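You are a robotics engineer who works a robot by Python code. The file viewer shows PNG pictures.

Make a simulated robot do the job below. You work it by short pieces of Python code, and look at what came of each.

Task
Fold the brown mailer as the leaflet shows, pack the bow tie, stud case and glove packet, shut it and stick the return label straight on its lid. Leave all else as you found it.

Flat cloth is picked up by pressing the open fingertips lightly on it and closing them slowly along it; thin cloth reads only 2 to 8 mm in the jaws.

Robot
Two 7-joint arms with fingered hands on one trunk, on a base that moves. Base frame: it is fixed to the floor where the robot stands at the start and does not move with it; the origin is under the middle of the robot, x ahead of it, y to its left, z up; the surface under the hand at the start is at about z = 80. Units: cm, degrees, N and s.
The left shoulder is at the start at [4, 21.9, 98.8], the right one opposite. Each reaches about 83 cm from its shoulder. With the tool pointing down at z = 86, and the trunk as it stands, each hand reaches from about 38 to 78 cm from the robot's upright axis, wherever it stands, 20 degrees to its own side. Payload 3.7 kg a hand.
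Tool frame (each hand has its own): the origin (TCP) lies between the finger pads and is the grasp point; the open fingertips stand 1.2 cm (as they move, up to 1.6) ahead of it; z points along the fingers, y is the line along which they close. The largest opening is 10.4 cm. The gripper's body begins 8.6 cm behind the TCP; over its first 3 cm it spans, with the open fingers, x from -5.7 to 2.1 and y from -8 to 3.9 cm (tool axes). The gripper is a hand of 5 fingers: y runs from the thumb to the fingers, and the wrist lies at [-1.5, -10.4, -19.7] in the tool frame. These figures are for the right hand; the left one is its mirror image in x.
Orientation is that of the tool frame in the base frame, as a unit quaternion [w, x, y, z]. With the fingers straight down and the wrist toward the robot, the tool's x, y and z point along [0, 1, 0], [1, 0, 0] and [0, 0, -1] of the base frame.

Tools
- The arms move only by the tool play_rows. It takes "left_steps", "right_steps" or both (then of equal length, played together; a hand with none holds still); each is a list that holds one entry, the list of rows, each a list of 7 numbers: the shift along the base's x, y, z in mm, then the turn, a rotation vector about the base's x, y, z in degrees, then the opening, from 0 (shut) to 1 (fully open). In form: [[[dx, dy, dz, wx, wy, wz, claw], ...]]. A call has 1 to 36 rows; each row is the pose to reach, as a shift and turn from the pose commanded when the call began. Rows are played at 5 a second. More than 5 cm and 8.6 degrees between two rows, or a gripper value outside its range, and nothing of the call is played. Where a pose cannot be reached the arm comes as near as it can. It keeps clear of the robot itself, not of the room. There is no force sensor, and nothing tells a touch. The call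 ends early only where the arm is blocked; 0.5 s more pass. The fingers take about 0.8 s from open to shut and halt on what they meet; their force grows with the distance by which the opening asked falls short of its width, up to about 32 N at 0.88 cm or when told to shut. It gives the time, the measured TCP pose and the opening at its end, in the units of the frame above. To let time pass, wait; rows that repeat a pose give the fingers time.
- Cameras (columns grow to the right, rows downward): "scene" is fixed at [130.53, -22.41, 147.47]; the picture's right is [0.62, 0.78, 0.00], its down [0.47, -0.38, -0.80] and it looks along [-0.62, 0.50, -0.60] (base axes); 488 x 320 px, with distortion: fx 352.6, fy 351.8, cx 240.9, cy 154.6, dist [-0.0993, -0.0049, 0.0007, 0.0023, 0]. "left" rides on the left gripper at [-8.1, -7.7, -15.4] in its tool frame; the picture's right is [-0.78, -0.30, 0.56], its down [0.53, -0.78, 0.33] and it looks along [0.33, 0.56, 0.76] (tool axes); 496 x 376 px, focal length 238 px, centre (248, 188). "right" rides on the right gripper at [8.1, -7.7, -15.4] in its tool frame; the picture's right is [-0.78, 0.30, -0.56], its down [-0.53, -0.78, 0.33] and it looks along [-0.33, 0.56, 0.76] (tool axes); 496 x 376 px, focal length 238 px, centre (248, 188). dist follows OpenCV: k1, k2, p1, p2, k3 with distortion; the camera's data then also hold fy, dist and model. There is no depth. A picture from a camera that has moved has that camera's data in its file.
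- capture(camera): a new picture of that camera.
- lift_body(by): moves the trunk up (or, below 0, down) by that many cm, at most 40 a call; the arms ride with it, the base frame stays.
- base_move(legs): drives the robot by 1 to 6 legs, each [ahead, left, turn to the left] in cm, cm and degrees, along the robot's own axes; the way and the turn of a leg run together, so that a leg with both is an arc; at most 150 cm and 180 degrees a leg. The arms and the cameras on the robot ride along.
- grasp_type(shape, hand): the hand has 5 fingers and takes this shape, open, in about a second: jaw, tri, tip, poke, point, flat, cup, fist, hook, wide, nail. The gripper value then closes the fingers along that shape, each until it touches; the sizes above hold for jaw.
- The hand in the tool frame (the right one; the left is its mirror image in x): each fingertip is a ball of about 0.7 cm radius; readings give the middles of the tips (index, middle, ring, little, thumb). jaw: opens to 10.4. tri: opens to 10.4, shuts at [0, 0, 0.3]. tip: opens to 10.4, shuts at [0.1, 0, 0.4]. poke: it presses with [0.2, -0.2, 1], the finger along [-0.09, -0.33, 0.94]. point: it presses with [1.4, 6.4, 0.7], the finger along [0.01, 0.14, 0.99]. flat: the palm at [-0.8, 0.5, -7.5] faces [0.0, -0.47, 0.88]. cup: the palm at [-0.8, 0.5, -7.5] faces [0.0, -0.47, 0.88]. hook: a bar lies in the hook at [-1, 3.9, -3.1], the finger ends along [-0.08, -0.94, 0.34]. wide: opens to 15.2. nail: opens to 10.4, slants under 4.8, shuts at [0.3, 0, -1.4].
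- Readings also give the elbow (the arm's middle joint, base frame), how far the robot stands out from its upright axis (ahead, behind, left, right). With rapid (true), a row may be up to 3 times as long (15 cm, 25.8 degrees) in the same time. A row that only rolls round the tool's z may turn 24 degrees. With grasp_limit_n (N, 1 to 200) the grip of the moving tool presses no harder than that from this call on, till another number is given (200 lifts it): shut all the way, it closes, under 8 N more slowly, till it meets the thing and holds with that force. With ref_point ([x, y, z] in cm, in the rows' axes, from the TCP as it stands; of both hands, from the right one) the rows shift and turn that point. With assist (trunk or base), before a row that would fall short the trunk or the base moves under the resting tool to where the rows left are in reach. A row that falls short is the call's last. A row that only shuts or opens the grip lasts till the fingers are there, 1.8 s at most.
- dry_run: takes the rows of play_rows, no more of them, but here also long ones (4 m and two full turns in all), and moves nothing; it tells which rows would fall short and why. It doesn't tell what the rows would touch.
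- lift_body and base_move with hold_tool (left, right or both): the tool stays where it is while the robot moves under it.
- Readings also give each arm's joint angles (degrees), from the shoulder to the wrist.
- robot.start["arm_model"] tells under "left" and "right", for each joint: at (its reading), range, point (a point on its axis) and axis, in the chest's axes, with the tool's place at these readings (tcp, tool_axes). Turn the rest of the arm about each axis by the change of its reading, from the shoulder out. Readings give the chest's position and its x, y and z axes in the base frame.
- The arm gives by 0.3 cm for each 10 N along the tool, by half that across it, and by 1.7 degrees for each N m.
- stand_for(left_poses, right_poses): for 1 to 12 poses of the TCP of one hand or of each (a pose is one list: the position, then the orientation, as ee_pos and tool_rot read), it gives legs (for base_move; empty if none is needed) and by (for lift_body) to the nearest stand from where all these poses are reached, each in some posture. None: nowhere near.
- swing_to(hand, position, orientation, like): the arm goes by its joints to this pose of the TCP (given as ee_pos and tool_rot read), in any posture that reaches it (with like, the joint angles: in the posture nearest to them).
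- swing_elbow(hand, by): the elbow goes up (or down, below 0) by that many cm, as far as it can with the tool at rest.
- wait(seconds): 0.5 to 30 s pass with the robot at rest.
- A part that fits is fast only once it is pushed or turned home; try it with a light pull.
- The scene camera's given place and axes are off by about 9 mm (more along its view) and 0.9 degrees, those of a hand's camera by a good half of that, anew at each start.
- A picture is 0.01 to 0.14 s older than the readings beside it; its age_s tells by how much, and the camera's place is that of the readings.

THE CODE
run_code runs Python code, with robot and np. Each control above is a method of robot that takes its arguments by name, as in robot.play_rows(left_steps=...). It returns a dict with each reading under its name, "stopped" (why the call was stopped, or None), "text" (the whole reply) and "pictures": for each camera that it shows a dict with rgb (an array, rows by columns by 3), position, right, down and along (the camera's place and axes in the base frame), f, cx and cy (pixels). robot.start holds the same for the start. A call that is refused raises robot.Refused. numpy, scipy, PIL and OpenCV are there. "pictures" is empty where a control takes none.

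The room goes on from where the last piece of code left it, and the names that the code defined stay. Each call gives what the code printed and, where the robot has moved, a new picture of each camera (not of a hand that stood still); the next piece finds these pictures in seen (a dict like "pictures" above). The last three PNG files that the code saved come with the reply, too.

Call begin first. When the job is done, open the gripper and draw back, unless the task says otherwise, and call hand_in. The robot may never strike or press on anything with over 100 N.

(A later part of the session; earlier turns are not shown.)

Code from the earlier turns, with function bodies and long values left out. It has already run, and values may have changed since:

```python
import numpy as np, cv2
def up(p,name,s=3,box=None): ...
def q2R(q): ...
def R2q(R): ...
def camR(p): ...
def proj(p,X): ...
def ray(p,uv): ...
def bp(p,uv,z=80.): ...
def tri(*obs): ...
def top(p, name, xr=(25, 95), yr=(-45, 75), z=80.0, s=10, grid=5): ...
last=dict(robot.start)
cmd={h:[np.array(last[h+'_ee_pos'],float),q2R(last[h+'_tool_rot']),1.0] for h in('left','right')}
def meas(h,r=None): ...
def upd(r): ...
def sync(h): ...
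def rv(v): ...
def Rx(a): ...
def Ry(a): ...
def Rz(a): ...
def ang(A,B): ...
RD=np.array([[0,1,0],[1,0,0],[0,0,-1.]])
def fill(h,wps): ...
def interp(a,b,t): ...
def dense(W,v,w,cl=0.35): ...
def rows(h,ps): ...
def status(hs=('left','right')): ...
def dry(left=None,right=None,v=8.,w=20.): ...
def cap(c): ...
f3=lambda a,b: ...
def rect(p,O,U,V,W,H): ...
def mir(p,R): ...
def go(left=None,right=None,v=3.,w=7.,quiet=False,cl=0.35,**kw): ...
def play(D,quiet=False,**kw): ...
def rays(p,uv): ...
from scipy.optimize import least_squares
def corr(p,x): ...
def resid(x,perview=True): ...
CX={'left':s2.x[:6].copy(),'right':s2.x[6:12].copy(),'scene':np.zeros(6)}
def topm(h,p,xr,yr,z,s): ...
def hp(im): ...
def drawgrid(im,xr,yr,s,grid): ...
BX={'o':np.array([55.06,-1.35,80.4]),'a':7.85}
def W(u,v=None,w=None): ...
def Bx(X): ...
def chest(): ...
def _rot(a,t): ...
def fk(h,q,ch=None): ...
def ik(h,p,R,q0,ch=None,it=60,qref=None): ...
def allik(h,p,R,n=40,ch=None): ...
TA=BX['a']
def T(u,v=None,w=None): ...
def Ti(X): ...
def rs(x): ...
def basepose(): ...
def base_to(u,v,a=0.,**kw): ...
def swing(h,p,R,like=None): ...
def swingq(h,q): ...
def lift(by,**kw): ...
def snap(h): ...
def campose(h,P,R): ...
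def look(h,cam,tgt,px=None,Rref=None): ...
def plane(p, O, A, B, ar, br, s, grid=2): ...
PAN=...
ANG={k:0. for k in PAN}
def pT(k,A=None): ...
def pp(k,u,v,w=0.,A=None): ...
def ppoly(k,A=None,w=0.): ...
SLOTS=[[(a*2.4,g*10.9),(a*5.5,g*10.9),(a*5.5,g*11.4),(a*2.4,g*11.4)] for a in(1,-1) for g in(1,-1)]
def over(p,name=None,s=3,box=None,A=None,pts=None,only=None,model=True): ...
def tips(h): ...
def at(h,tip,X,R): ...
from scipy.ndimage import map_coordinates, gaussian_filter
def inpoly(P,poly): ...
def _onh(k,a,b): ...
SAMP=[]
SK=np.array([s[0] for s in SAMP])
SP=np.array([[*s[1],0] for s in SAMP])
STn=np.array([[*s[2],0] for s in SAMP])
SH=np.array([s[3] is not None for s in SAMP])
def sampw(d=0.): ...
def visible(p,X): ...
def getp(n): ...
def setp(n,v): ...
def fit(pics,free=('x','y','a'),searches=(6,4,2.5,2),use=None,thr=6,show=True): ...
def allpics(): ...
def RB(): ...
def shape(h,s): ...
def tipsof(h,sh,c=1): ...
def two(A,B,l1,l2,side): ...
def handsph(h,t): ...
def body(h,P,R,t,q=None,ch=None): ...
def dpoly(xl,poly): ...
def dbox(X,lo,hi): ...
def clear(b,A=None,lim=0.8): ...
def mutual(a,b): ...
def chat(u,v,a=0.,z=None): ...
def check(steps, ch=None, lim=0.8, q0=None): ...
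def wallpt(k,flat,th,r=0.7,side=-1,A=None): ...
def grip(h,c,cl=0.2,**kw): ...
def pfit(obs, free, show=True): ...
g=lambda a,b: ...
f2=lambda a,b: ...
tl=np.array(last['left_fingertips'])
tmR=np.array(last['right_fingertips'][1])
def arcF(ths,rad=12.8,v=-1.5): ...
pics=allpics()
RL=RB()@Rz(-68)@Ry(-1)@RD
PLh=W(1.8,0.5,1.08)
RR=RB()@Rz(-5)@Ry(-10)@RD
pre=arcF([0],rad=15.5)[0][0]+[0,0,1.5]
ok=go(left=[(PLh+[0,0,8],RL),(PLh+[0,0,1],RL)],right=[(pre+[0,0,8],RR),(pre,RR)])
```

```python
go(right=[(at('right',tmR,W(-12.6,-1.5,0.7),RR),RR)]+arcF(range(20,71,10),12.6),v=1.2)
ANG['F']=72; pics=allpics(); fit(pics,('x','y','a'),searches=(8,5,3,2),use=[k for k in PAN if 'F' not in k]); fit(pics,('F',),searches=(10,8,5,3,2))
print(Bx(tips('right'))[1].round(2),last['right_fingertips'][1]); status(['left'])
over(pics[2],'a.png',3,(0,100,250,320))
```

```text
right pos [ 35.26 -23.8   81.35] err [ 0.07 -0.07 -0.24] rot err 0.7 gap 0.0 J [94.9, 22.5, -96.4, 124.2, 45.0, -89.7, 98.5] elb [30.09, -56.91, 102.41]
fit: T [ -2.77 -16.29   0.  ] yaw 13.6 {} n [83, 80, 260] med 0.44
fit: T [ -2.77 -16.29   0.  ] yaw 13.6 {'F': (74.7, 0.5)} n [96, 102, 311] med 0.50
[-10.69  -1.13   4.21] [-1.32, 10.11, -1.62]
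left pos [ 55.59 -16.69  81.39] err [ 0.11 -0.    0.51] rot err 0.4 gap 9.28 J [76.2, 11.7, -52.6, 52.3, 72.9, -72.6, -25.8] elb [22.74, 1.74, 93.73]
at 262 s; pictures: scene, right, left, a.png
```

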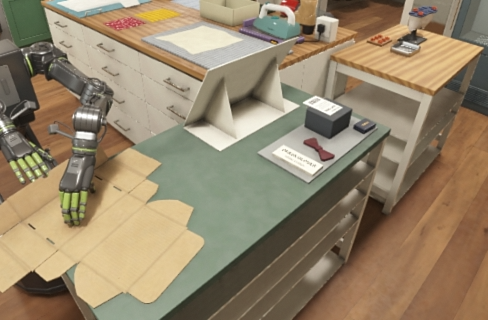

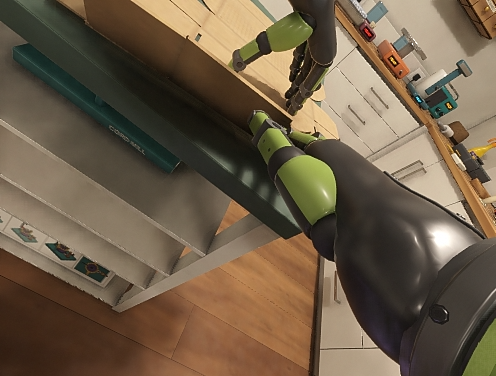

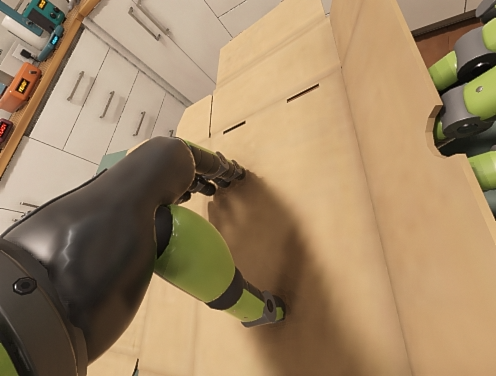

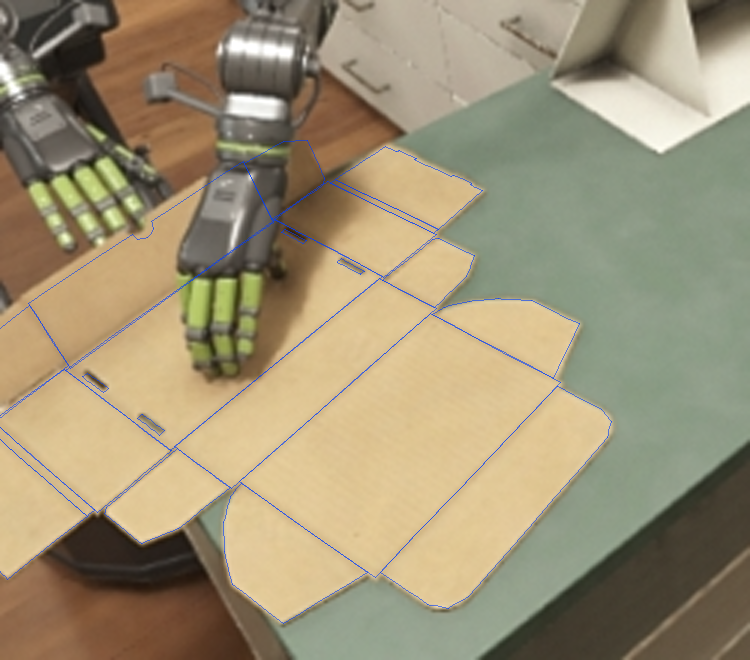

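```python
def desc(k):
    out=[k]
    for kk in PAN:
        if PAN[kk][0]==k: out+=desc(kk)
    return out
def scan(pics,k,lo,hi,step=1.,use=None,show=True):
    sm=[gaussian_filter(p['rgb'].astype(float),(0.7,0.7,0)) for p in pics]; sc=[]; ths=np.arange(lo,hi+.01,step); m=np.isin(SK,use or desc(k))&~SH
    for th in ths:
        ANG[k]=th; X=sampw(); X2=sampw(0.1); tot=[]
        for p,im in zip(pics,sm):
            uv=proj(p,X); tg=proj(p,X2)-uv; nn=np.c_[-tg[:,1],tg[:,0]]/(np.linalg.norm(tg,axis=1)[:,None]+1e-9); H,Wd=im.shape[:2]
            ok=m&visible(p,X)&(uv[:,0]>3)&(uv[:,0]<Wd-4)&(uv[:,1]>3)&(uv[:,1]<H-4)
            Q=uv[ok][:,None]+np.array([-1.5,0,1.5])[None,:,None]*nn[ok][:,None]
            C=np.stack([map_coordinates(im[...,c],[Q[...,1],Q[...,0]],order=1,mode='nearest') for c in range(3)],-1)
            card=((C[...,0]>C[...,1]*1.07)&(C[...,1]>C[...,2]*1.12)&(C[...,0]>50)&(C[...,0]<C[...,1]*1.55)).any(1)
            g=np.maximum(np.linalg.norm(C[:,0]-C[:,1],axis=-1),np.linalg.norm(C[:,2]-C[:,1],axis=-1))
            tot.append((np.minimum(g,25)*card).sum())
        sc.append(tot)
    sc=np.array(sc); t=sc.sum(1); ANG[k]=float(ths[t.argmax()])
    if show: print('scan',k,ANG[k],'per cam',ths[sc.argmax(0)],'contrast %.1f'%(t.max()/np.median(t)))
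scan(pics,'F',40,90); fit(pics,('x','y','a','F'),searches=(3,2))
go(right=arcF(range(70,116,9),12.6),v=1.2)
ANG['F']=110; pics=allpics(); fit(pics,('x','y','a'),searches=(8,5,3,2),use=[k for k in PAN if 'F' not in k]); scan(pics,'F',70,130); print(Bx(tips('right'))[1].round(2),last['right_fingertips'][1])
go(right=[(cmd['right'][0]+RB()@[-7,0,0],RR)],v=2,quiet=True)
pics=allpics(); fit(pics,('x','y','a'),searches=(8,5,3,2),use=[k for k in PAN if 'F' not in k]); scan(pics,'F',50,120)
upd(robot.wait(seconds=10)); pics=allpics(); scan(pics,'F',50,120)
over(pics[2],'a.png',3,(0,100,250,320))
```

```text
scan F 61.0 per cam [86. 61. 57.] contrast 1.4
fit: T [ -2.77 -16.26   0.  ] yaw 13.5 {'F': (61.3, 0.3)} n [95, 120, 333] med 0.45
right pos [ 39.8  -22.68  82.14] err [0.14 0.08 0.11] rot err 0.3 gap 0.0 J [94.7, 22.4, -95.3, 115.3, 45.1, -84.1, 91.6] elb [30.14, -56.34, 102.19]
fit: T [ -1.79 -16.25   0.  ] yaw 16.4 {} n [84, 58, 246] med 0.30
scan F 106.0 per cam [106. 106. 108.] contrast 1.9
[-6.46 -1.04  6.22] [-1.07, 10.9, -2.63]
fit: T [ -1.75 -16.32   0.  ] yaw 16.7 {} n [75, 32, 264] med 0.26
scan F 75.0 per cam [75. 73. 75.] contrast 1.6
scan F 75.0 per cam [75. 73. 75.] contrast 1.6
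at 281 s; pictures: scene, right, a.png
```

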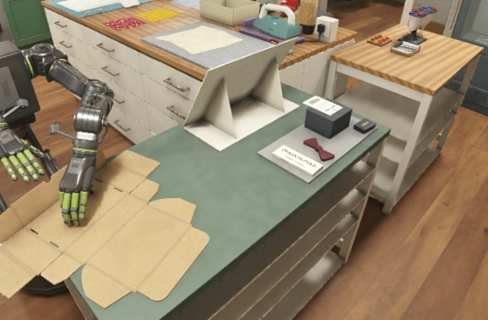

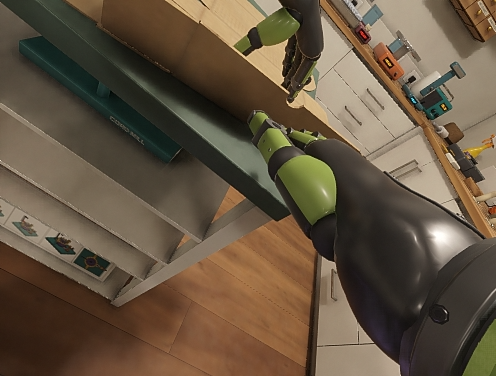

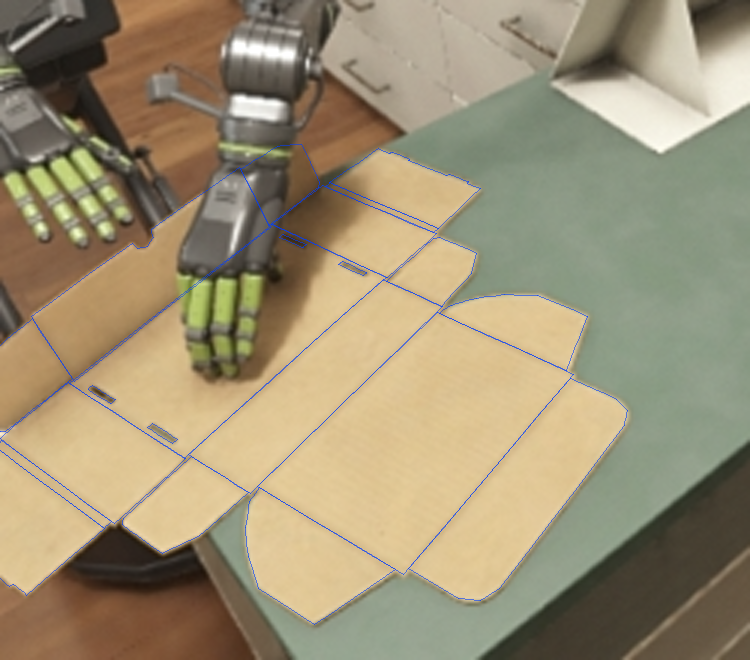

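```python
go(left=[(cmd['left'][0]+[0,0,2.5],None)],quiet=True); sync('left')
RL=RB()@Rz(-78)@Ry(1.0)@RD; PLh=W(2.3,0.3,1.08); RR=RB()@Rz(-10)@Ry(-8)@RD
tmR=np.array([-1.1,10.7,-2.3])
check([{'left':(PLh,RL,'jaw',1),'right':(*arcF([th])[0],'flat',1),'A':{'F':th}} for th in (75,125)])
go(left=[(PLh+[0,0,1.5],RL)],right=[(arcF([68],12.9,0.)[0][0]+RB()@[-1.5,0,0],RR)],quiet=True)
go(left=[(PLh+[0,0,-0.7],RL)],v=0.6); print(Bx(tips('left')).round(2),last['left_fingertips'])
go(right=arcF([70,85,100,110,118,122],12.9,0.),v=1.6)
NF=lambda *a:[k for k in PAN if not any(k in desc(x) for x in a)]
ANG['F']=118; pics=allpics(); fit(pics,('x','y','a'),searches=(8,5,3,2),use=NF('F')); scan(pics,'F',95,135); print(Bx(tips('right'))[1].round(2),last['right_fingertips'][1])
go(right=[(cmd['right'][0]+RB()@[-7,0,0],RR)],v=2,quiet=True)
pics=allpics(); fit(pics,('x','y','a'),searches=(5,3,2),use=NF('F')); scan(pics,'F',60,110)
```

```text
0 {'F': 75}  L [82, 5, -54, 34, 78, -74, -39] {'base': ('mid2', -0.1), 'table': ('mid2', 0.1)} R [69, 21, -68, 121, 33, -103, 73] {'F': ('mid2', 0.2)} M('cam', 'idx1', 8.0)
1 {'F': 125}  L [82, 5, -54, 34, 78, -74, -39] {'base': ('mid2', -0.1), 'table': ('mid2', 0.1)} R [70, 19, -68, 111, 33, -97, 69] {'F': ('mid2', -0.2)} M('th1', 'idx2', 6.3)
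left pos [ 57.51 -16.49  81.44] err [-0.01  0.04  0.66] rot err 0.8 gap 10.23 J [81.5, 4.5, -50.8, 34.1, 75.5, -73.9, -39.9] elb [24.13, -1.54, 95.76]
[[ 2.88 -5.34  0.69]
 [ 4.73 -5.17  0.62]
 [ 6.31 -4.95  1.  ]
 [ 7.69 -4.2   2.78]
 [ 1.11  6.2   0.94]] [[-0.63, 5.68, 0.32], [1.21, 5.9, 0.4], [2.81, 6.02, 0.03], [4.32, 5.56, -1.74], [0.06, -5.97, 0.13]]
right pos [ 40.6  -21.48  81.57] err [ 0.1  -0.    0.03] rot err 0.3 gap 0.0 J [95.9, 20.3, -95.7, 111.1, 48.2, -81.7, 89.3] elb [30.2, -55.51, 102.41]
fit: T [ -0.67 -15.88   0.  ] yaw 13.0 {} n [71, 67, 244] med 0.26
scan F 112.0 per cam [112. 115. 135.] contrast 1.6
[-6.33 -0.47  4.67] [-1.01, 10.69, -1.97]
fit: T [ -0.67 -15.84   0.  ] yaw 12.7 {} n [74, 46, 245] med 0.27
scan F 78.0 per cam [78. 77. 72.] contrast 1.8
at 289 s; pictures: scene, right, left
```

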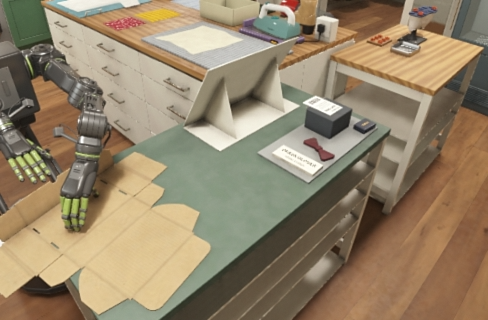

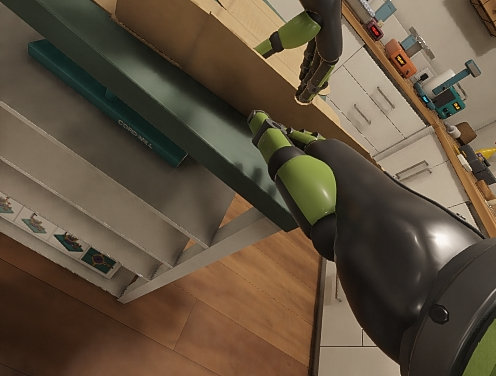

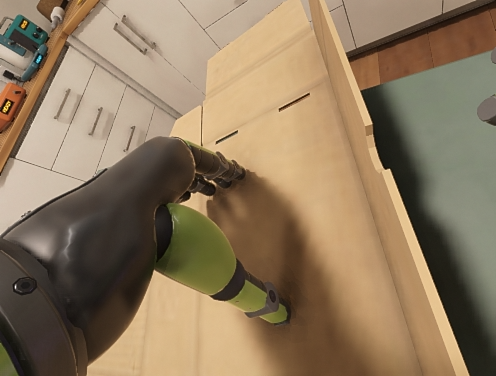

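```python
go(left=[(cmd['left'][0]+[0,0,2.5],None)],quiet=True); sync('left')
RL=RB()@Rz(-72)@Ry(-1.5)@RD; PLh=W(1.5,0.3,1.08)
go(left=[(PLh+[0,0,1.5],RL)],quiet=True)
go(left=[(PLh+[0,0,-0.7],RL)],v=0.6); print(Bx(tips('left')).round(2),last['left_fingertips'])
go(right=arcF([72,85,100,108],13.3,2.2),v=1.6)
for i in range(3):
    pics=allpics(); fit(pics,('x','y','a'),searches=(5,3,2),use=NF('F')); scan(pics[:2],'F',90,125); print(last['time_s'],Bx(tips('right'))[1].round(2),last['right_fingertips'][1])
    upd(robot.wait(seconds=3))
```

```text
left pos [ 58.04 -16.4   81.2 ] err [ 0.18 -0.07  0.42] rot err 0.2 gap 10.27 J [80.2, 5.7, -49.6, 36.6, 74.5, -72.4, -37.6] elb [23.76, -1.11, 95.42]
[[ 2.81 -5.44  0.65]
 [ 4.51 -5.08  0.63]
 [ 6.19 -4.68  0.95]
 [ 7.46 -3.73  2.71]
 [-0.15  5.85  0.49]] [[-0.63, 5.68, 0.32], [1.09, 5.87, 0.34], [2.81, 6.02, 0.03], [4.32, 5.56, -1.74], [0.06, -5.97, 0.13]]
right pos [ 39.6  -18.81  82.26] err [ 0.1   0.05 -0.04] rot err 0.2 gap 0.0 J [96.6, 15.2, -95.1, 108.5, 49.6, -83.7, 91.0] elb [30.31, -52.69, 102.84]
fit: T [ -0.23 -15.77   0.  ] yaw 12.8 {} n [71, 120, 265] med 0.30
scan F 105.0 per cam [105. 100.] contrast 1.7
293.5 [-6.91  2.27  5.08] [-1.08, 10.52, -1.76]
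fit: T [ -0.19 -15.81   0.  ] yaw 12.8 {} n [77, 115, 264] med 0.28
scan F 104.0 per cam [104.  94.] contrast 1.9
297.8 [-6.89  2.26  5.37] [-1.14, 10.63, -1.99]
fit: T [ -0.16 -15.82   0.  ] yaw 13.0 {} n [79, 112, 265] med 0.27
scan F 104.0 per cam [104.  94.] contrast 2.0
302.2 [-7.01  2.24  5.29] [-1.17, 10.53, -1.9]
at 306 s; pictures: scene, right, left
```

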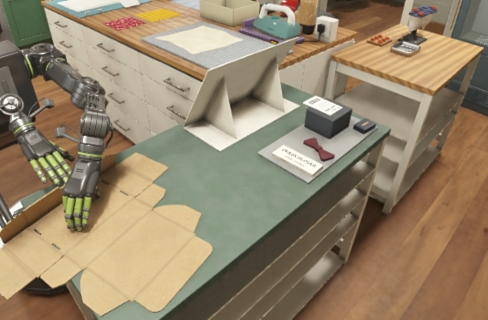

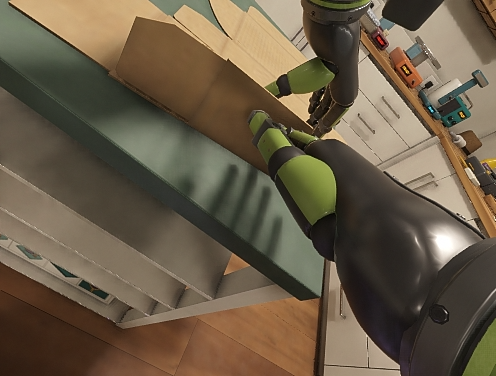

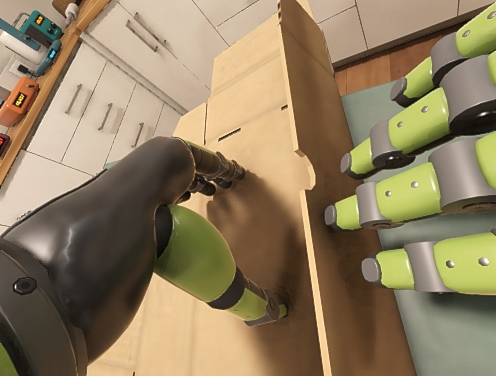

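```python
for tgt in (118,126):
    go(right=arcF([tgt],13.7,2.4),v=1,quiet=True)
    pics=allpics(); fit(pics,('x','y','a'),searches=(5,3,2),use=NF('F')); scan(pics[:1],'F',100,135,0.5); print(Bx(tips('right'))[1].round(2),last['right_fingertips'][1],last['left_fingertips'][4])
    if ANG['F']>121: break
over(pics[0],'a.png',2)
```

```text
fit: T [ -0.03 -15.75   0.  ] yaw 12.7 {} n [78, 113, 264] med 0.30
scan F 115.5 per cam [115.5] contrast 3.1
[-5.86  2.3   5.18] [-1.16, 10.35, -1.73] [-0.07, -5.64, 0.09]
fit: T [  0.14 -15.67   0.  ] yaw 12.4 {} n [75, 120, 244] med 0.27
scan F 124.0 per cam [124.] contrast 3.1
[-4.75  2.24  5.04] [-1.13, 10.64, -1.83] [-0.07, -5.64, 0.09]
at 312 s; pictures: scene, right, a.png
```

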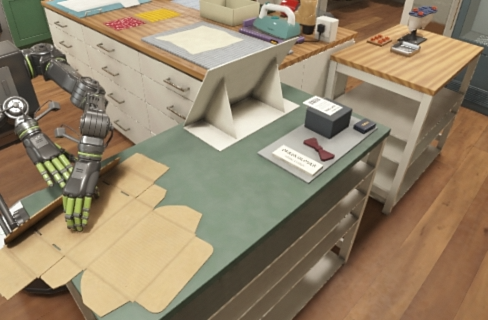

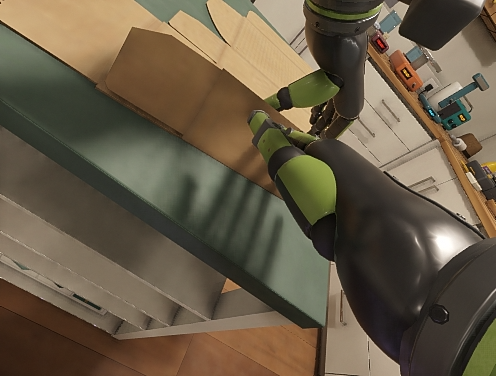

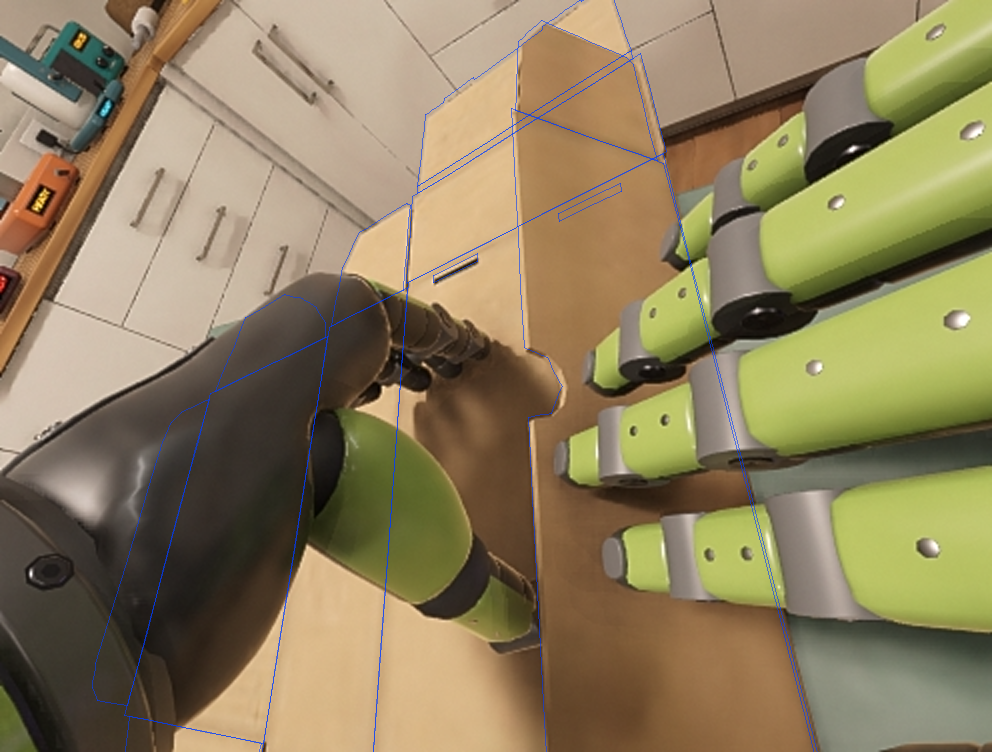

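```python
go(right=[(cmd['right'][0]+RB()@[-3,0,1],RR),(cmd['right'][0]+RB()@[-8,0,1],RR)],v=1.5,quiet=True)
pics=allpics(); fit(pics,('x','y','a'),searches=(5,3,2),use=NF('F')); scan(pics[:1],'F',70,110,0.5)
go(left=[(cmd['left'][0]+[0,0,12],None)],right=[(cmd['right'][0]+[0,0,10],None)],quiet=True); sync('left')
pics=allpics(); fit(pics,('x','y','a','F','eFL','eFR'),searches=(4,3,2))
```

```text
fit: T [  0.14 -15.7    0.  ] yaw 12.6 {} n [75, 94, 245] med 0.26
scan F 93.0 per cam [93.] contrast 3.4
fit: T [  0.15 -15.76   0.  ] yaw 12.5 {'F': (93.5, 0.2), 'eFL': (-0.6, 0.9), 'eFR': (-1.6, 0.5)} n [220, 255, 354] med 0.26
at 320 s; pictures: scene, right, left
```

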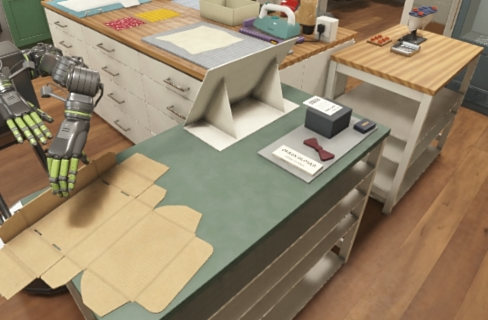

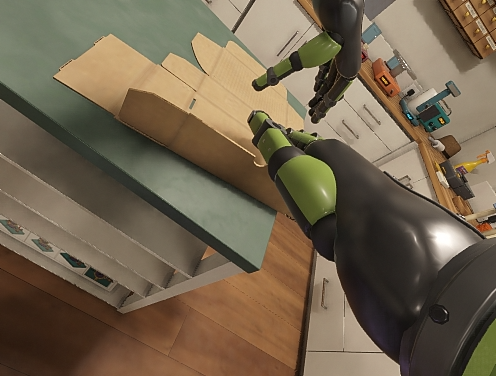

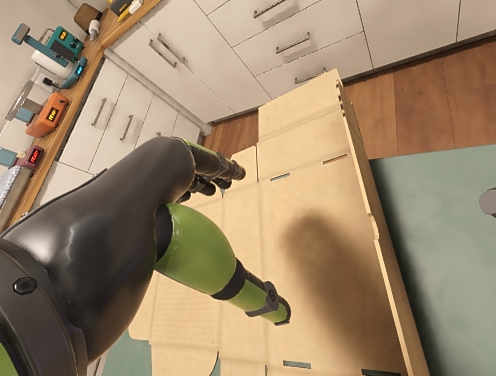

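```python
ANG['eFL']=ANG['eFR']=0
shape('right','jaw'); tr=np.array(last['right_fingertips']); print(tr)
RL=RB()@Rz(-72)@Ry(-1.5)@RD; PLh=W(1.5,0.3,1.08)
RR=RB()@Rz(-3)@Ry(3)@RD
def pull(th,rad=13.4,v=-4.): return at('right',tr[1],wallpt('F',(-rad,v),th,side=1),RR)
check([{'left':(PLh,RL,'jaw',1),'right':(pull(th),RR,'jaw',1),'A':{'F':a}} for th,a in ((105,93),(75,75),(58,58))])
```

```text
[[ 0.62  5.68  0.29]
 [-1.02  5.91  0.35]
 [-2.86  6.09  0.04]
 [-4.16  5.44 -1.87]
 [-0.08 -6.01  0.22]]
0 {'F': 93}  L [82, 5, -53, 32, 79, -71, -40] {'base': ('th2', 0.1), 'table': ('th2', 0.3)} R [84, 17, -67, 87, 54, -91, 53] {} M('palm', 'mid1', 3.7)
1 {'F': 75}  L [82, 5, -53, 32, 79, -71, -40] {'base': ('th2', 0.1), 'table': ('th2', 0.3)} R [83, 19, -67, 95, 55, -94, 57] {'F': ('mid2', -0.1)} M('cam', 'palm', 4.3)
2 {'F': 58}  L [82, 5, -53, 32, 79, -71, -40] {'base': ('th2', 0.1), 'table': ('th2', 0.3)} R [82, 21, -67, 100, 55, -96, 60] {'F': ('mid2', -0.1)} M('cam', 'palm', 4.9)
at 322 s; pictures: scene, right
```

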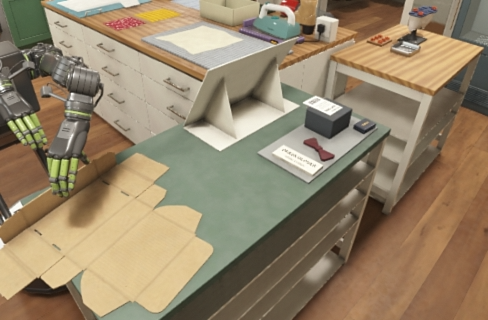

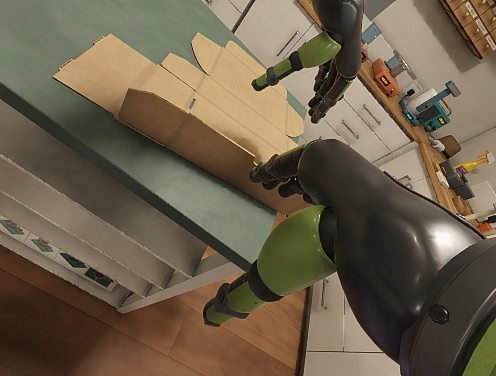

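```python
go(left=[(PLh+[0,0,1.5],RL)],quiet=True); go(left=[(PLh+[0,0,-0.7],RL)],v=0.6,quiet=True)
go(right=[(pull(103)+[0,0,6],RR),(pull(103),RR)],v=2,quiet=True)
go(right=[(pull(t),RR) for t in (90,75,62)],v=1.2)
ANG['F']=62; pics=allpics(); fit(pics,('x','y','a'),searches=(5,3,2),use=NF('F')); scan(pics,'F',45,85,0.5); print(Bx(tips('right'))[:2].round(2))
over(pics[0],'a.png',2)
```

```text
right pos [ 44.02 -24.95  86.66] err [ 0.15 -0.15  0.12] rot err 0.2 gap 10.32 J [98.2, 24.7, -86.3, 98.4, 67.6, -81.2, 65.8] elb [29.16, -57.77, 103.38]
fit: T [  0.11 -15.7    0.  ] yaw 12.5 {} n [69, 102, 264] med 0.26
scan F 64.5 per cam [65.  62.5 64.5] contrast 1.5
[[-9.58 -2.61  5.67]
 [-9.45 -4.44  5.55]]
at 328 s; pictures: scene, right, left, a.png
```

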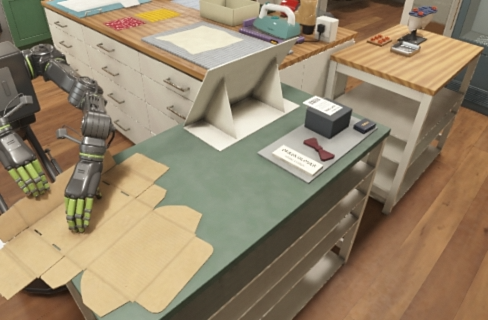

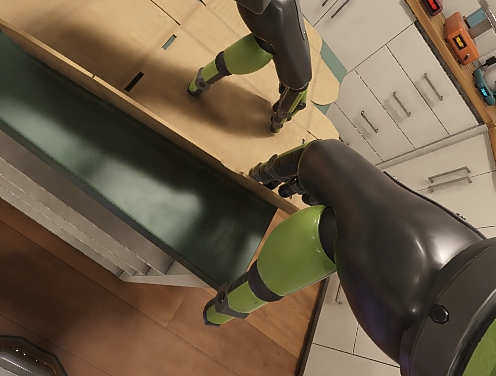

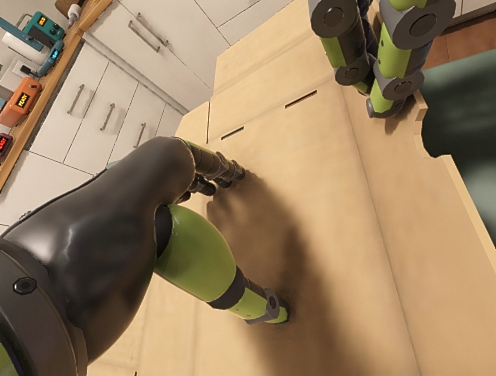

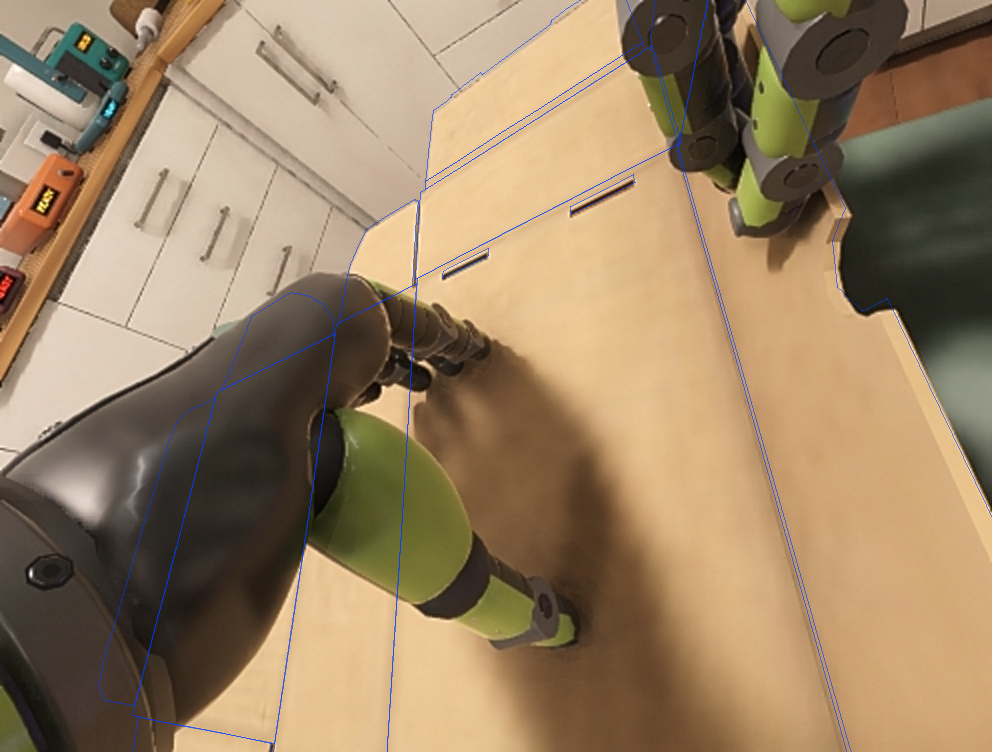

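```python
def relmeas():
    go(right=[(pull(80),RR),(pull(102),RR)],v=1.5,quiet=True)
    pics=allpics(); fit(pics,('x','y','a'),searches=(4,3,2),use=NF('F'),show=False); scan(pics[:1],'F',70,100,0.5); return pics
pics=relmeas()
for tgt in (57,54,51):
    if ANG['F']<=90: break
    go(right=[(pull(t),RR) for t in (90,75,62,tgt)],v=1.2,quiet=True)
    pics=allpics(); fit(pics,('x','y','a'),searches=(4,3,2),use=NF('F')); scan(pics[:1],'F',45,85,0.5)
    pics=relmeas()
over(pics[0],'a.png',2)
```

```text
scan F 78.5 per cam [78.5] contrast 1.7
at 332 s; pictures: scene, right, a.png
```

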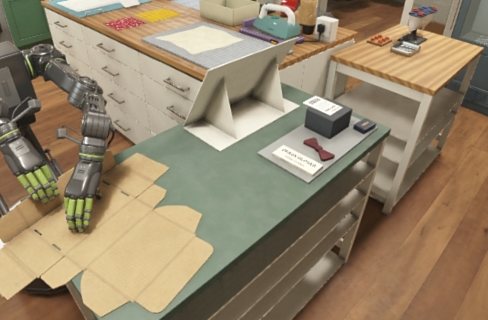

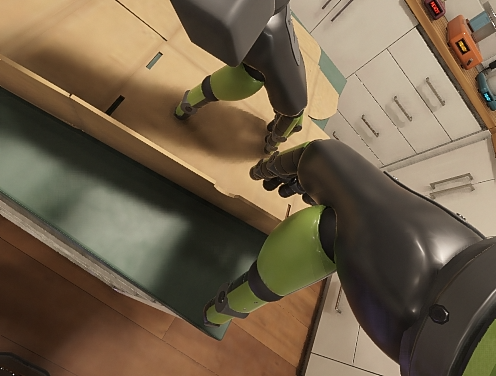

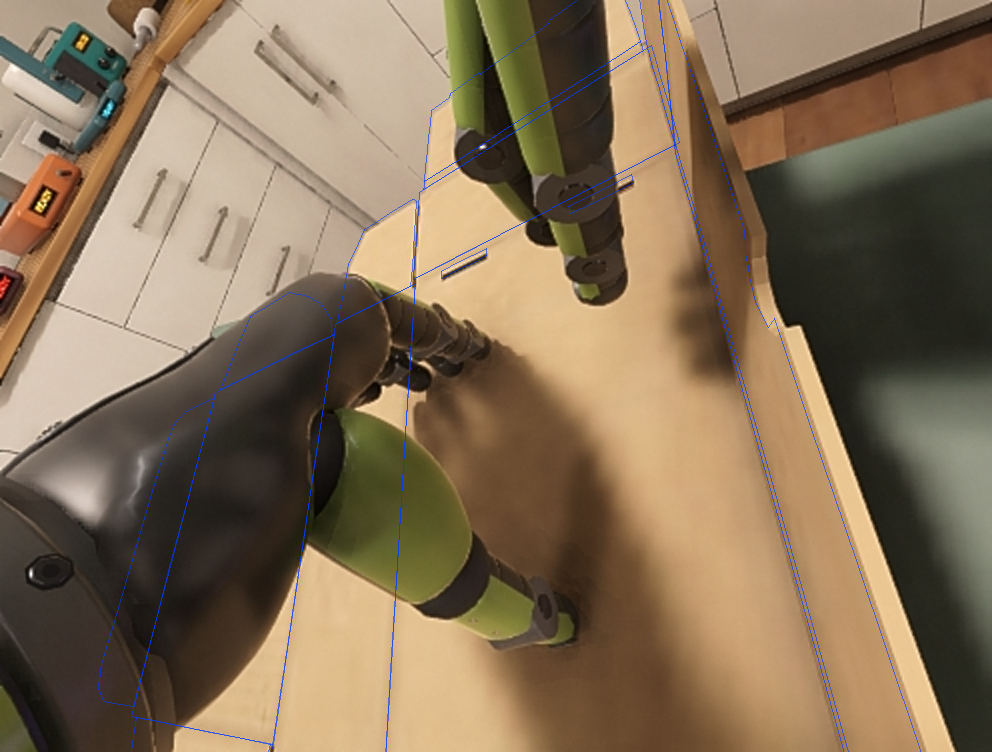

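```python
TH=0.3; HZ=-0.15
SO=np.zeros_like(SP)
for i,(k,pt,tg,hk) in enumerate(SAMP):
    n=np.array([-tg[1],tg[0]]); ins=inpoly((pt+0.05*n)[None],PAN[k][3])[0] and not(k=='base' and any(inpoly((pt+0.05*n)[None],q)[0] for q in SLOTS))
    SO[i,:2]=-n if ins else n
def sampw(d=0.,p=None):
    X=np.zeros_like(SP); o=Bx(p['position']) if p is not None else None
    for k in PAN:
        R,t=pT(k); m=SK==k; w=np.full(m.sum(),-TH/2)
        if p is not None:
            dv=SP[m]+[0,0,-TH/2]-(o-t)@R; w=np.where((dv[:,2]<0)^((dv*SO[m]).sum(1)<0),0,-TH)
        X[m]=(SP[m]+d*STn[m]+w[:,None]*[0,0,1.])@R.T+t
    return W(X)
def visible(p,X):
    o=Bx(p['position']); Xb=Bx(X); vis=np.ones(len(X),bool)
    for k in PAN:
        R,t=pT(k); ol=(o-t)@R; xl=(Xb-t)@R; dz=xl[:,2]-ol[2]; s_=(-TH/2-ol[2])/np.where(np.abs(dz)<1e-9,1e-9,dz)
        hit=(s_>0)&((1-s_)*np.linalg.norm(xl-ol,axis=1)>0.4)&inpoly(ol[:2]+s_[:,None]*(xl[:,:2]-ol[:2]),PAN[k][3])&(SK!=k)
        vis&=~hit
    for h in('left','right'):
        if 'hands' in p:
            C,r=p['hands'][h]; d=X-p['position']; L=np.linalg.norm(d,axis=1); d=d/L[:,None]; c=C-p['position']; far=np.linalg.norm(c,axis=1)>r+1.5; c=c[far]; 
            s_=d@c.T; q=(c**2).sum(1)[None]-s_**2; vis&=~((s_>0)&(s_<L[:,None])&(q<(r[far][None]+0.15)**2)).any(1)
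    return vis
def snap(h):
    p=corr(robot.capture(camera=h)['pictures'][h],CX[h]); p['name']=h
    p['hands']={k:body(k,*meas(k),last[k+'_fingertips'],last[k+'_joint angles'])[:2] for k in('left','right')}; return p
def _card(C): return (C[...,0]>C[...,1]*1.07)&(C[...,1]>C[...,2]*1.12)&(C[...,0]>50)&(C[...,0]<C[...,1]*1.55)
def _prof(p,im,sel,ds):
    X=sampw(0,p); uv=proj(p,X); tg=proj(p,sampw(0.1,p))-uv; nn=np.c_[-tg[:,1],tg[:,0]]/(np.linalg.norm(tg,axis=1)[:,None]+1e-9)
    H,Wd=im.shape[:2]; ok=sel&visible(p,X)&(uv[:,0]>3)&(uv[:,0]<Wd-4)&(uv[:,1]>3)&(uv[:,1]<H-4)
    Q=uv[ok][:,None]+ds[None,:,None]*nn[ok][:,None]
    return ok,uv,nn,np.stack([map_coordinates(im[...,c],[Q[...,1],Q[...,0]],order=1,mode='nearest') for c in range(3)],-1)
def fit(pics,free=('x','y','a'),searches=(5,3,2),use=None,thr=6,show=True):
    sm=[gaussian_filter(p['rgb'].astype(float),(0.7,0.7,0)) for p in pics]; xs=np.array([getp(n) for n in free],float)
    sel=~SH&(np.isin(SK,use) if use else True)
    for sr in searches:
        obs=[]
        for p,im in zip(pics,sm):
            ds=np.arange(-sr-1.5,sr+1.51,0.25); ok,uv,nn,C=_prof(p,im,sel,ds); card=_card(C)
            G=np.linalg.norm(C[:,8:-4]-C[:,4:-8],axis=-1); dd=ds[6:-6]
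            G=G*(card[:,12:]|card[:,:-12])*np.exp(-0.5*(dd/sr)**2)
            j=G.argmax(1) if len(G) else np.zeros(0,int); g=G.max(1) if len(G) else np.zeros(0); good=(g>thr)&(j>0)&(j<len(dd)-1)
            idx=np.where(ok)[0][good]; obs.append((p,idx,uv[idx]+dd[j[good]][:,None]*nn[idx],nn[idx],np.minimum(g[good]/20,1)))
        x0=np.array([getp(n) for n in free],float); sc=np.array([1. if n in('x','y','z') else 5. for n in free])
        def rs(x):
            for n,v in zip(free,x): setp(n,v)
            return np.concatenate([((proj(p,sampw(0,p)[idx])-tgt)*nn).sum(1)*w for p,idx,tgt,nn,w in obs]+[(x-xs)/sc])
        s=least_squares(rs,x0,loss='cauchy',f_scale=max(0.5,sr/4),max_nfev=12,x_scale=sc); r=rs(s.x)
    sd=np.sqrt(np.diag(np.linalg.pinv(s.jac.T@s.jac)))
    if show: print('fit: T',Ti(BX['o']).round(2),'yaw %.1f'%(BX['a']-TA),{n:(round(float(getp(n)),1),round(float(e),1)) for n,e in zip(free,sd) if n not in('x','y','z','a')},'n',[len(o[1]) for o in obs],'med %.2f'%np.median(np.abs(r)))
def scan(pics,k,lo,hi,step=1.,use=None,show=True):
    sm=[gaussian_filter(p['rgb'].astype(float),(0.7,0.7,0)) for p in pics]; sc=[]; ths=np.arange(lo,hi+.01,step); m=np.isin(SK,use or desc(k))&~SH
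    for th in ths:
        ANG[k]=th; tot=[]
        for p,im in zip(pics,sm):
            ok,uv,nn,C=_prof(p,im,m,np.array([-1.5,0,1.5]))
            g=np.maximum(np.linalg.norm(C[:,0]-C[:,1],axis=-1),np.linalg.norm(C[:,2]-C[:,1],axis=-1))
            tot.append((np.minimum(g,45)*_card(C).any(1)).sum())
        sc.append(tot)
    sc=np.array(sc); t=sc.sum(1); ANG[k]=float(ths[t.argmax()])
    if show: print('scan',k,ANG[k],'per cam',ths[sc.argmax(0)],'contrast %.1f'%(t.max()/(np.median(t)+1e-9)))
def wallpt(k,flat,th,r=0.7,side=-1,A=None):
    A=dict(A or ANG); A[k]=th
    return pp(k,flat[0],flat[1],-TH-r if side<0 else r,A)
pics=allpics(); fit(pics,use=NF('F')); scan(pics,'F',65,90,0.5)
# push with the thumb from outside
def thumbpush(th,rad=13.6,v=-2.): return at('right',tr[4],wallpt('F',(-rad,v),th),RR)
RR=RB()@Rz(-5)@Ry(-45)@RD
def pushj(th,rad=13.6,v=2.5): return at('right',np.array([-1.1,10.6,-1.85]),wallpt('F',(-rad,v),th),RR)
go(right=[(cmd['right'][0]+[0,0,6],None),(cmd['right'][0]+RB()@[-12,0,6],None)],quiet=True)
shape('right','flat'); RR=RB()@Rz(-10)@Ry(-8)@RD
go(right=[(pushj(60)+RB()@[-2,0,6],RR),(pushj(60)+RB()@[-1,0,0],RR)],quiet=True)
def cycle(tgt):
    go(right=[(pushj(t),RR) for t in (75,90,105,tgt)],v=1.2,quiet=True)
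    ANG['F']=tgt; pics=allpics(); fit(pics,use=NF('F')); scan(pics[:1],'F',100,130,0.5)
    go(right=[(pushj(t),RR) for t in (100,85,70)],v=1.5,quiet=True)
    pics=allpics(); fit(pics,use=NF('F'),show=False); scan(pics[:1],'F',70,100,0.5); return pics
pics=cycle(117)
```

```text
fit: T [  0.06 -15.66   0.  ] yaw 12.4 {} n [44, 66, 261] med 0.28
scan F 77.5 per cam [78.  77.  73.5] contrast 1.9
fit: T [  0.09 -15.76   0.  ] yaw 12.6 {} n [62, 96, 244] med 0.46
scan F 114.5 per cam [114.5] contrast 2.6
scan F 77.0 per cam [77.] contrast 5.0
at 348 s; pictures: scene, right
```

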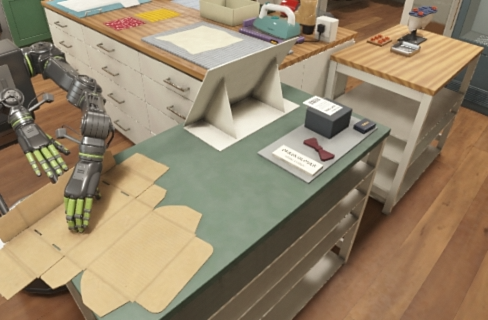

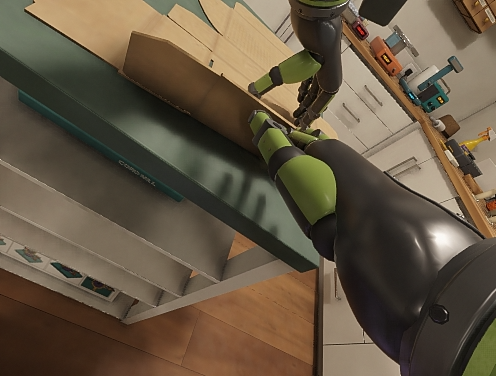

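```python
over(pics[0],'a.png',2); print(Bx(tips('right')).round(1))
```

```text
[[-11.2   4.8   6.1]
 [-10.    2.5   6.5]
 [-11.5   0.5   6.4]
 [-14.5  -1.2   6.9]
 [-14.6   8.3   8.1]]
at 348 s; pictures: a.png
```

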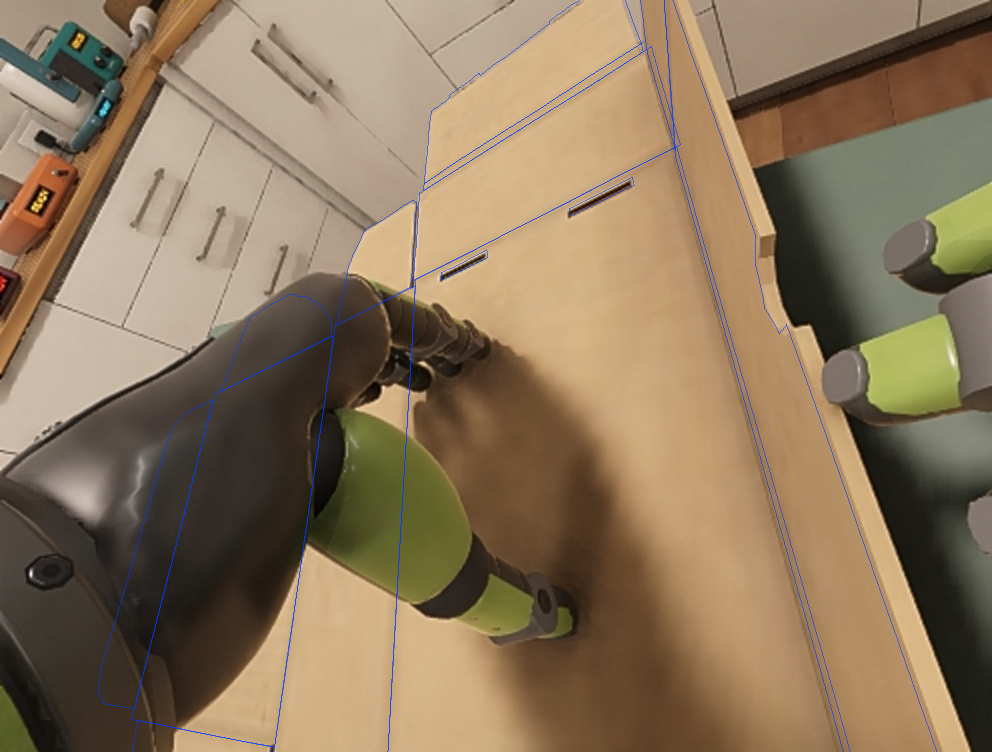

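```python
def mF(lo,hi,tag=''):
    p=snap('left'); scan([p],'F',lo,hi,1,show=False); a=ANG['F']; scan([p],'F',a-1,a+1,0.5,show=False); print(tag,'t',last['time_s'],'F',ANG['F'],'tip',Bx(tips('right'))[1].round(2)); return p
go(right=[(pushj(60)+RB()@[-1,0,0],RR)],quiet=True); mF(60,100,'clear')
def cyc(tgt,hold):
    go(right=[(pushj(t,13.2),RR) for t in (75,90,105,tgt)],v=1.2,quiet=True)
    p=snap('left'); t0=last['time_s']
    if hold: upd(robot.wait(seconds=hold))
    go(right=[(pushj(t,13.2),RR) for t in (100,85,70,60)],v=1.5,quiet=True)
    p2=snap('left'); scan([p],'F',100,130,0.5,show=False); a=ANG['F']; scan([p2],'F',60,100,0.5,show=False); print('hold',hold,'max',a,'rest',ANG['F'])
cyc(117,0); cyc(117,10)
upd(robot.wait(seconds=5)); mF(60,100,'later')
```

```text
clear t 350.5 F 86.0 tip [-12.69   2.48   5.35]
hold 0 max 112.0 rest 68.5
hold 10 max 111.0 rest 67.5
later t 378.7 F 66.0 tip [-11.35   2.46   5.88]
at 379 s; pictures: scene, right
```

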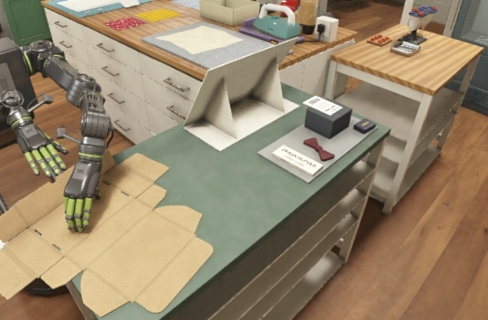

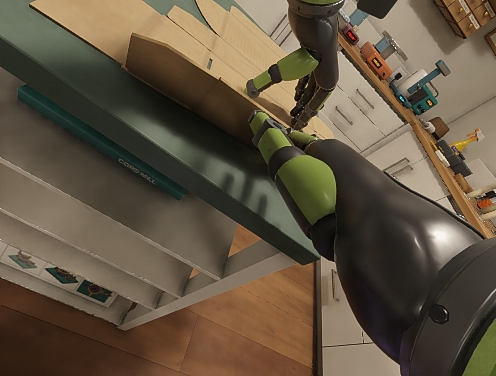

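```python
p=snap('left'); over(p,'a.png',4,(330,80,496,300),model=False); over(snap('right'),'b.png',4,(120,30,330,200),model=False); print(last['right_fingertips'])
```

```text
[[1.07, 9.28, -2.04], [-1.06, 10.58, -1.94], [-3.22, 9.81, -2.4], [-5.46, 7.19, -3.37], [3.9, 5.69, -4.71]]
at 381 s; pictures: a.png, b.png
```

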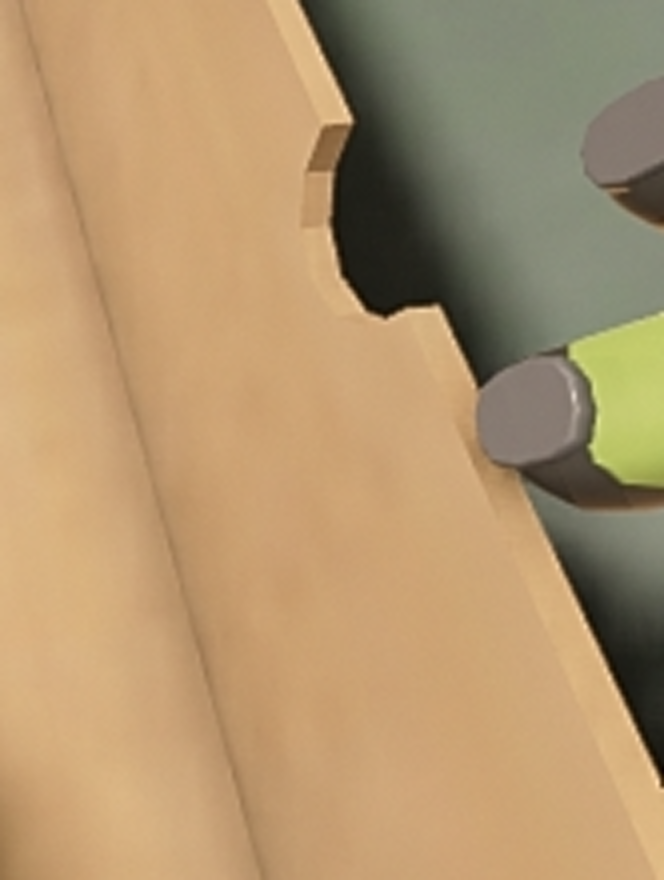

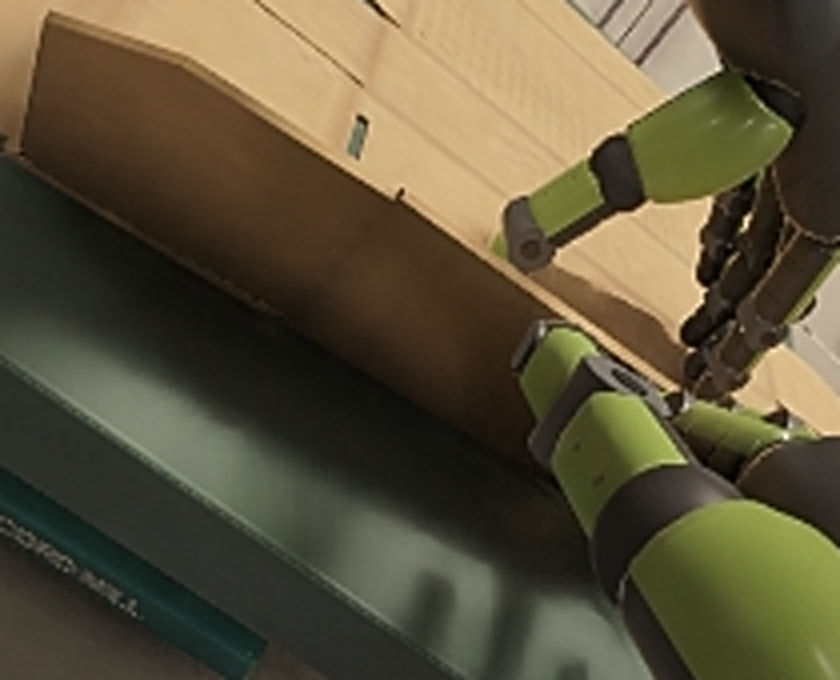

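```python
go(right=[(cmd['right'][0]+RB()@[-0.5,0,1.2],RR),(cmd['right'][0]+RB()@[-4,0,1.2],RR)],v=1,quiet=True); mF(60,100,'clear')
def cyc(tgt,rad=12.8):
    go(right=[(pushj(60,rad)+RB()@[-1,0,0],RR)]+[(pushj(t,rad),RR) for t in (75,90,105,tgt)],v=1.2,quiet=True)
    p=snap('left')
    go(right=[(cmd['right'][0]+RB()@[-2,0,1.0],RR),(cmd['right'][0]+RB()@[-7,0,1.0],RR)],v=1.5,quiet=True)
    p2=snap('left'); fit([p2,snap('scene')],use=NF('F'),show=False); scan([p],'F',100,130,0.5,show=False); a=ANG['F']; scan([p2],'F',60,100,0.5,show=False); print('cmd',tgt,'max',a,'rest',ANG['F'])
tgt=119
for i in range(3):
    cyc(tgt)
    if ANG['F']>=87: break
    tgt+=min(5,88.5-ANG['F'])
```

```text
clear t 384.5 F 65.5 tip [-14.92   2.38   5.57]
cmd 119 max 116.0 rest 83.0
cmd 124 max 121.5 rest 84.5
cmd 128.0 max 126.5 rest 86.0
at 403 s; pictures: scene, right
```

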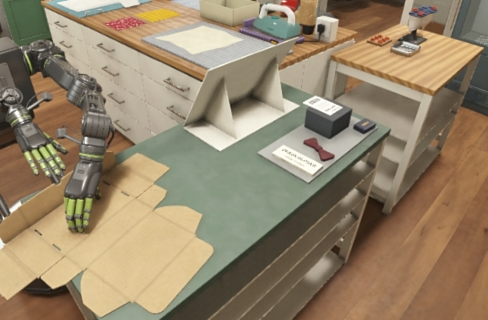

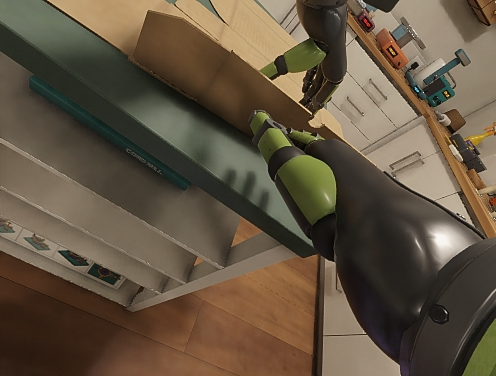

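```python
def cyc(tgt,hold,rad=12.8):
    go(right=[(pushj(60,rad)+RB()@[-1,0,0],RR)]+[(pushj(t,rad),RR) for t in (75,90,105,tgt)],v=1.2,quiet=True)
    upd(robot.wait(seconds=hold)); p=snap('left')
    go(right=[(cmd['right'][0]+RB()@[-2,0,0.6],RR),(cmd['right'][0]+RB()@[-7,0,0.6],RR)],v=1.5,quiet=True)
    p2=snap('left'); upd(robot.wait(seconds=5)); p3=snap('left'); fit([p2,snap('scene')],use=NF('F'),show=True); scan([p],'F',100,130,0.5,show=False); a=ANG['F']; scan([p2],'F',60,100,0.5,show=False); b=ANG['F']; scan([p3],'F',60,100,0.5,show=False); print('cmd',tgt,'max',a,'rest',b,ANG['F'])
cyc(119,4)
```

```text
fit: T [  0.18 -15.7    0.  ] yaw 12.5 {} n [71, 262] med 0.27
cmd 119 max 115.0 rest 88.0 89.5
at 418 s; pictures: scene, right
```

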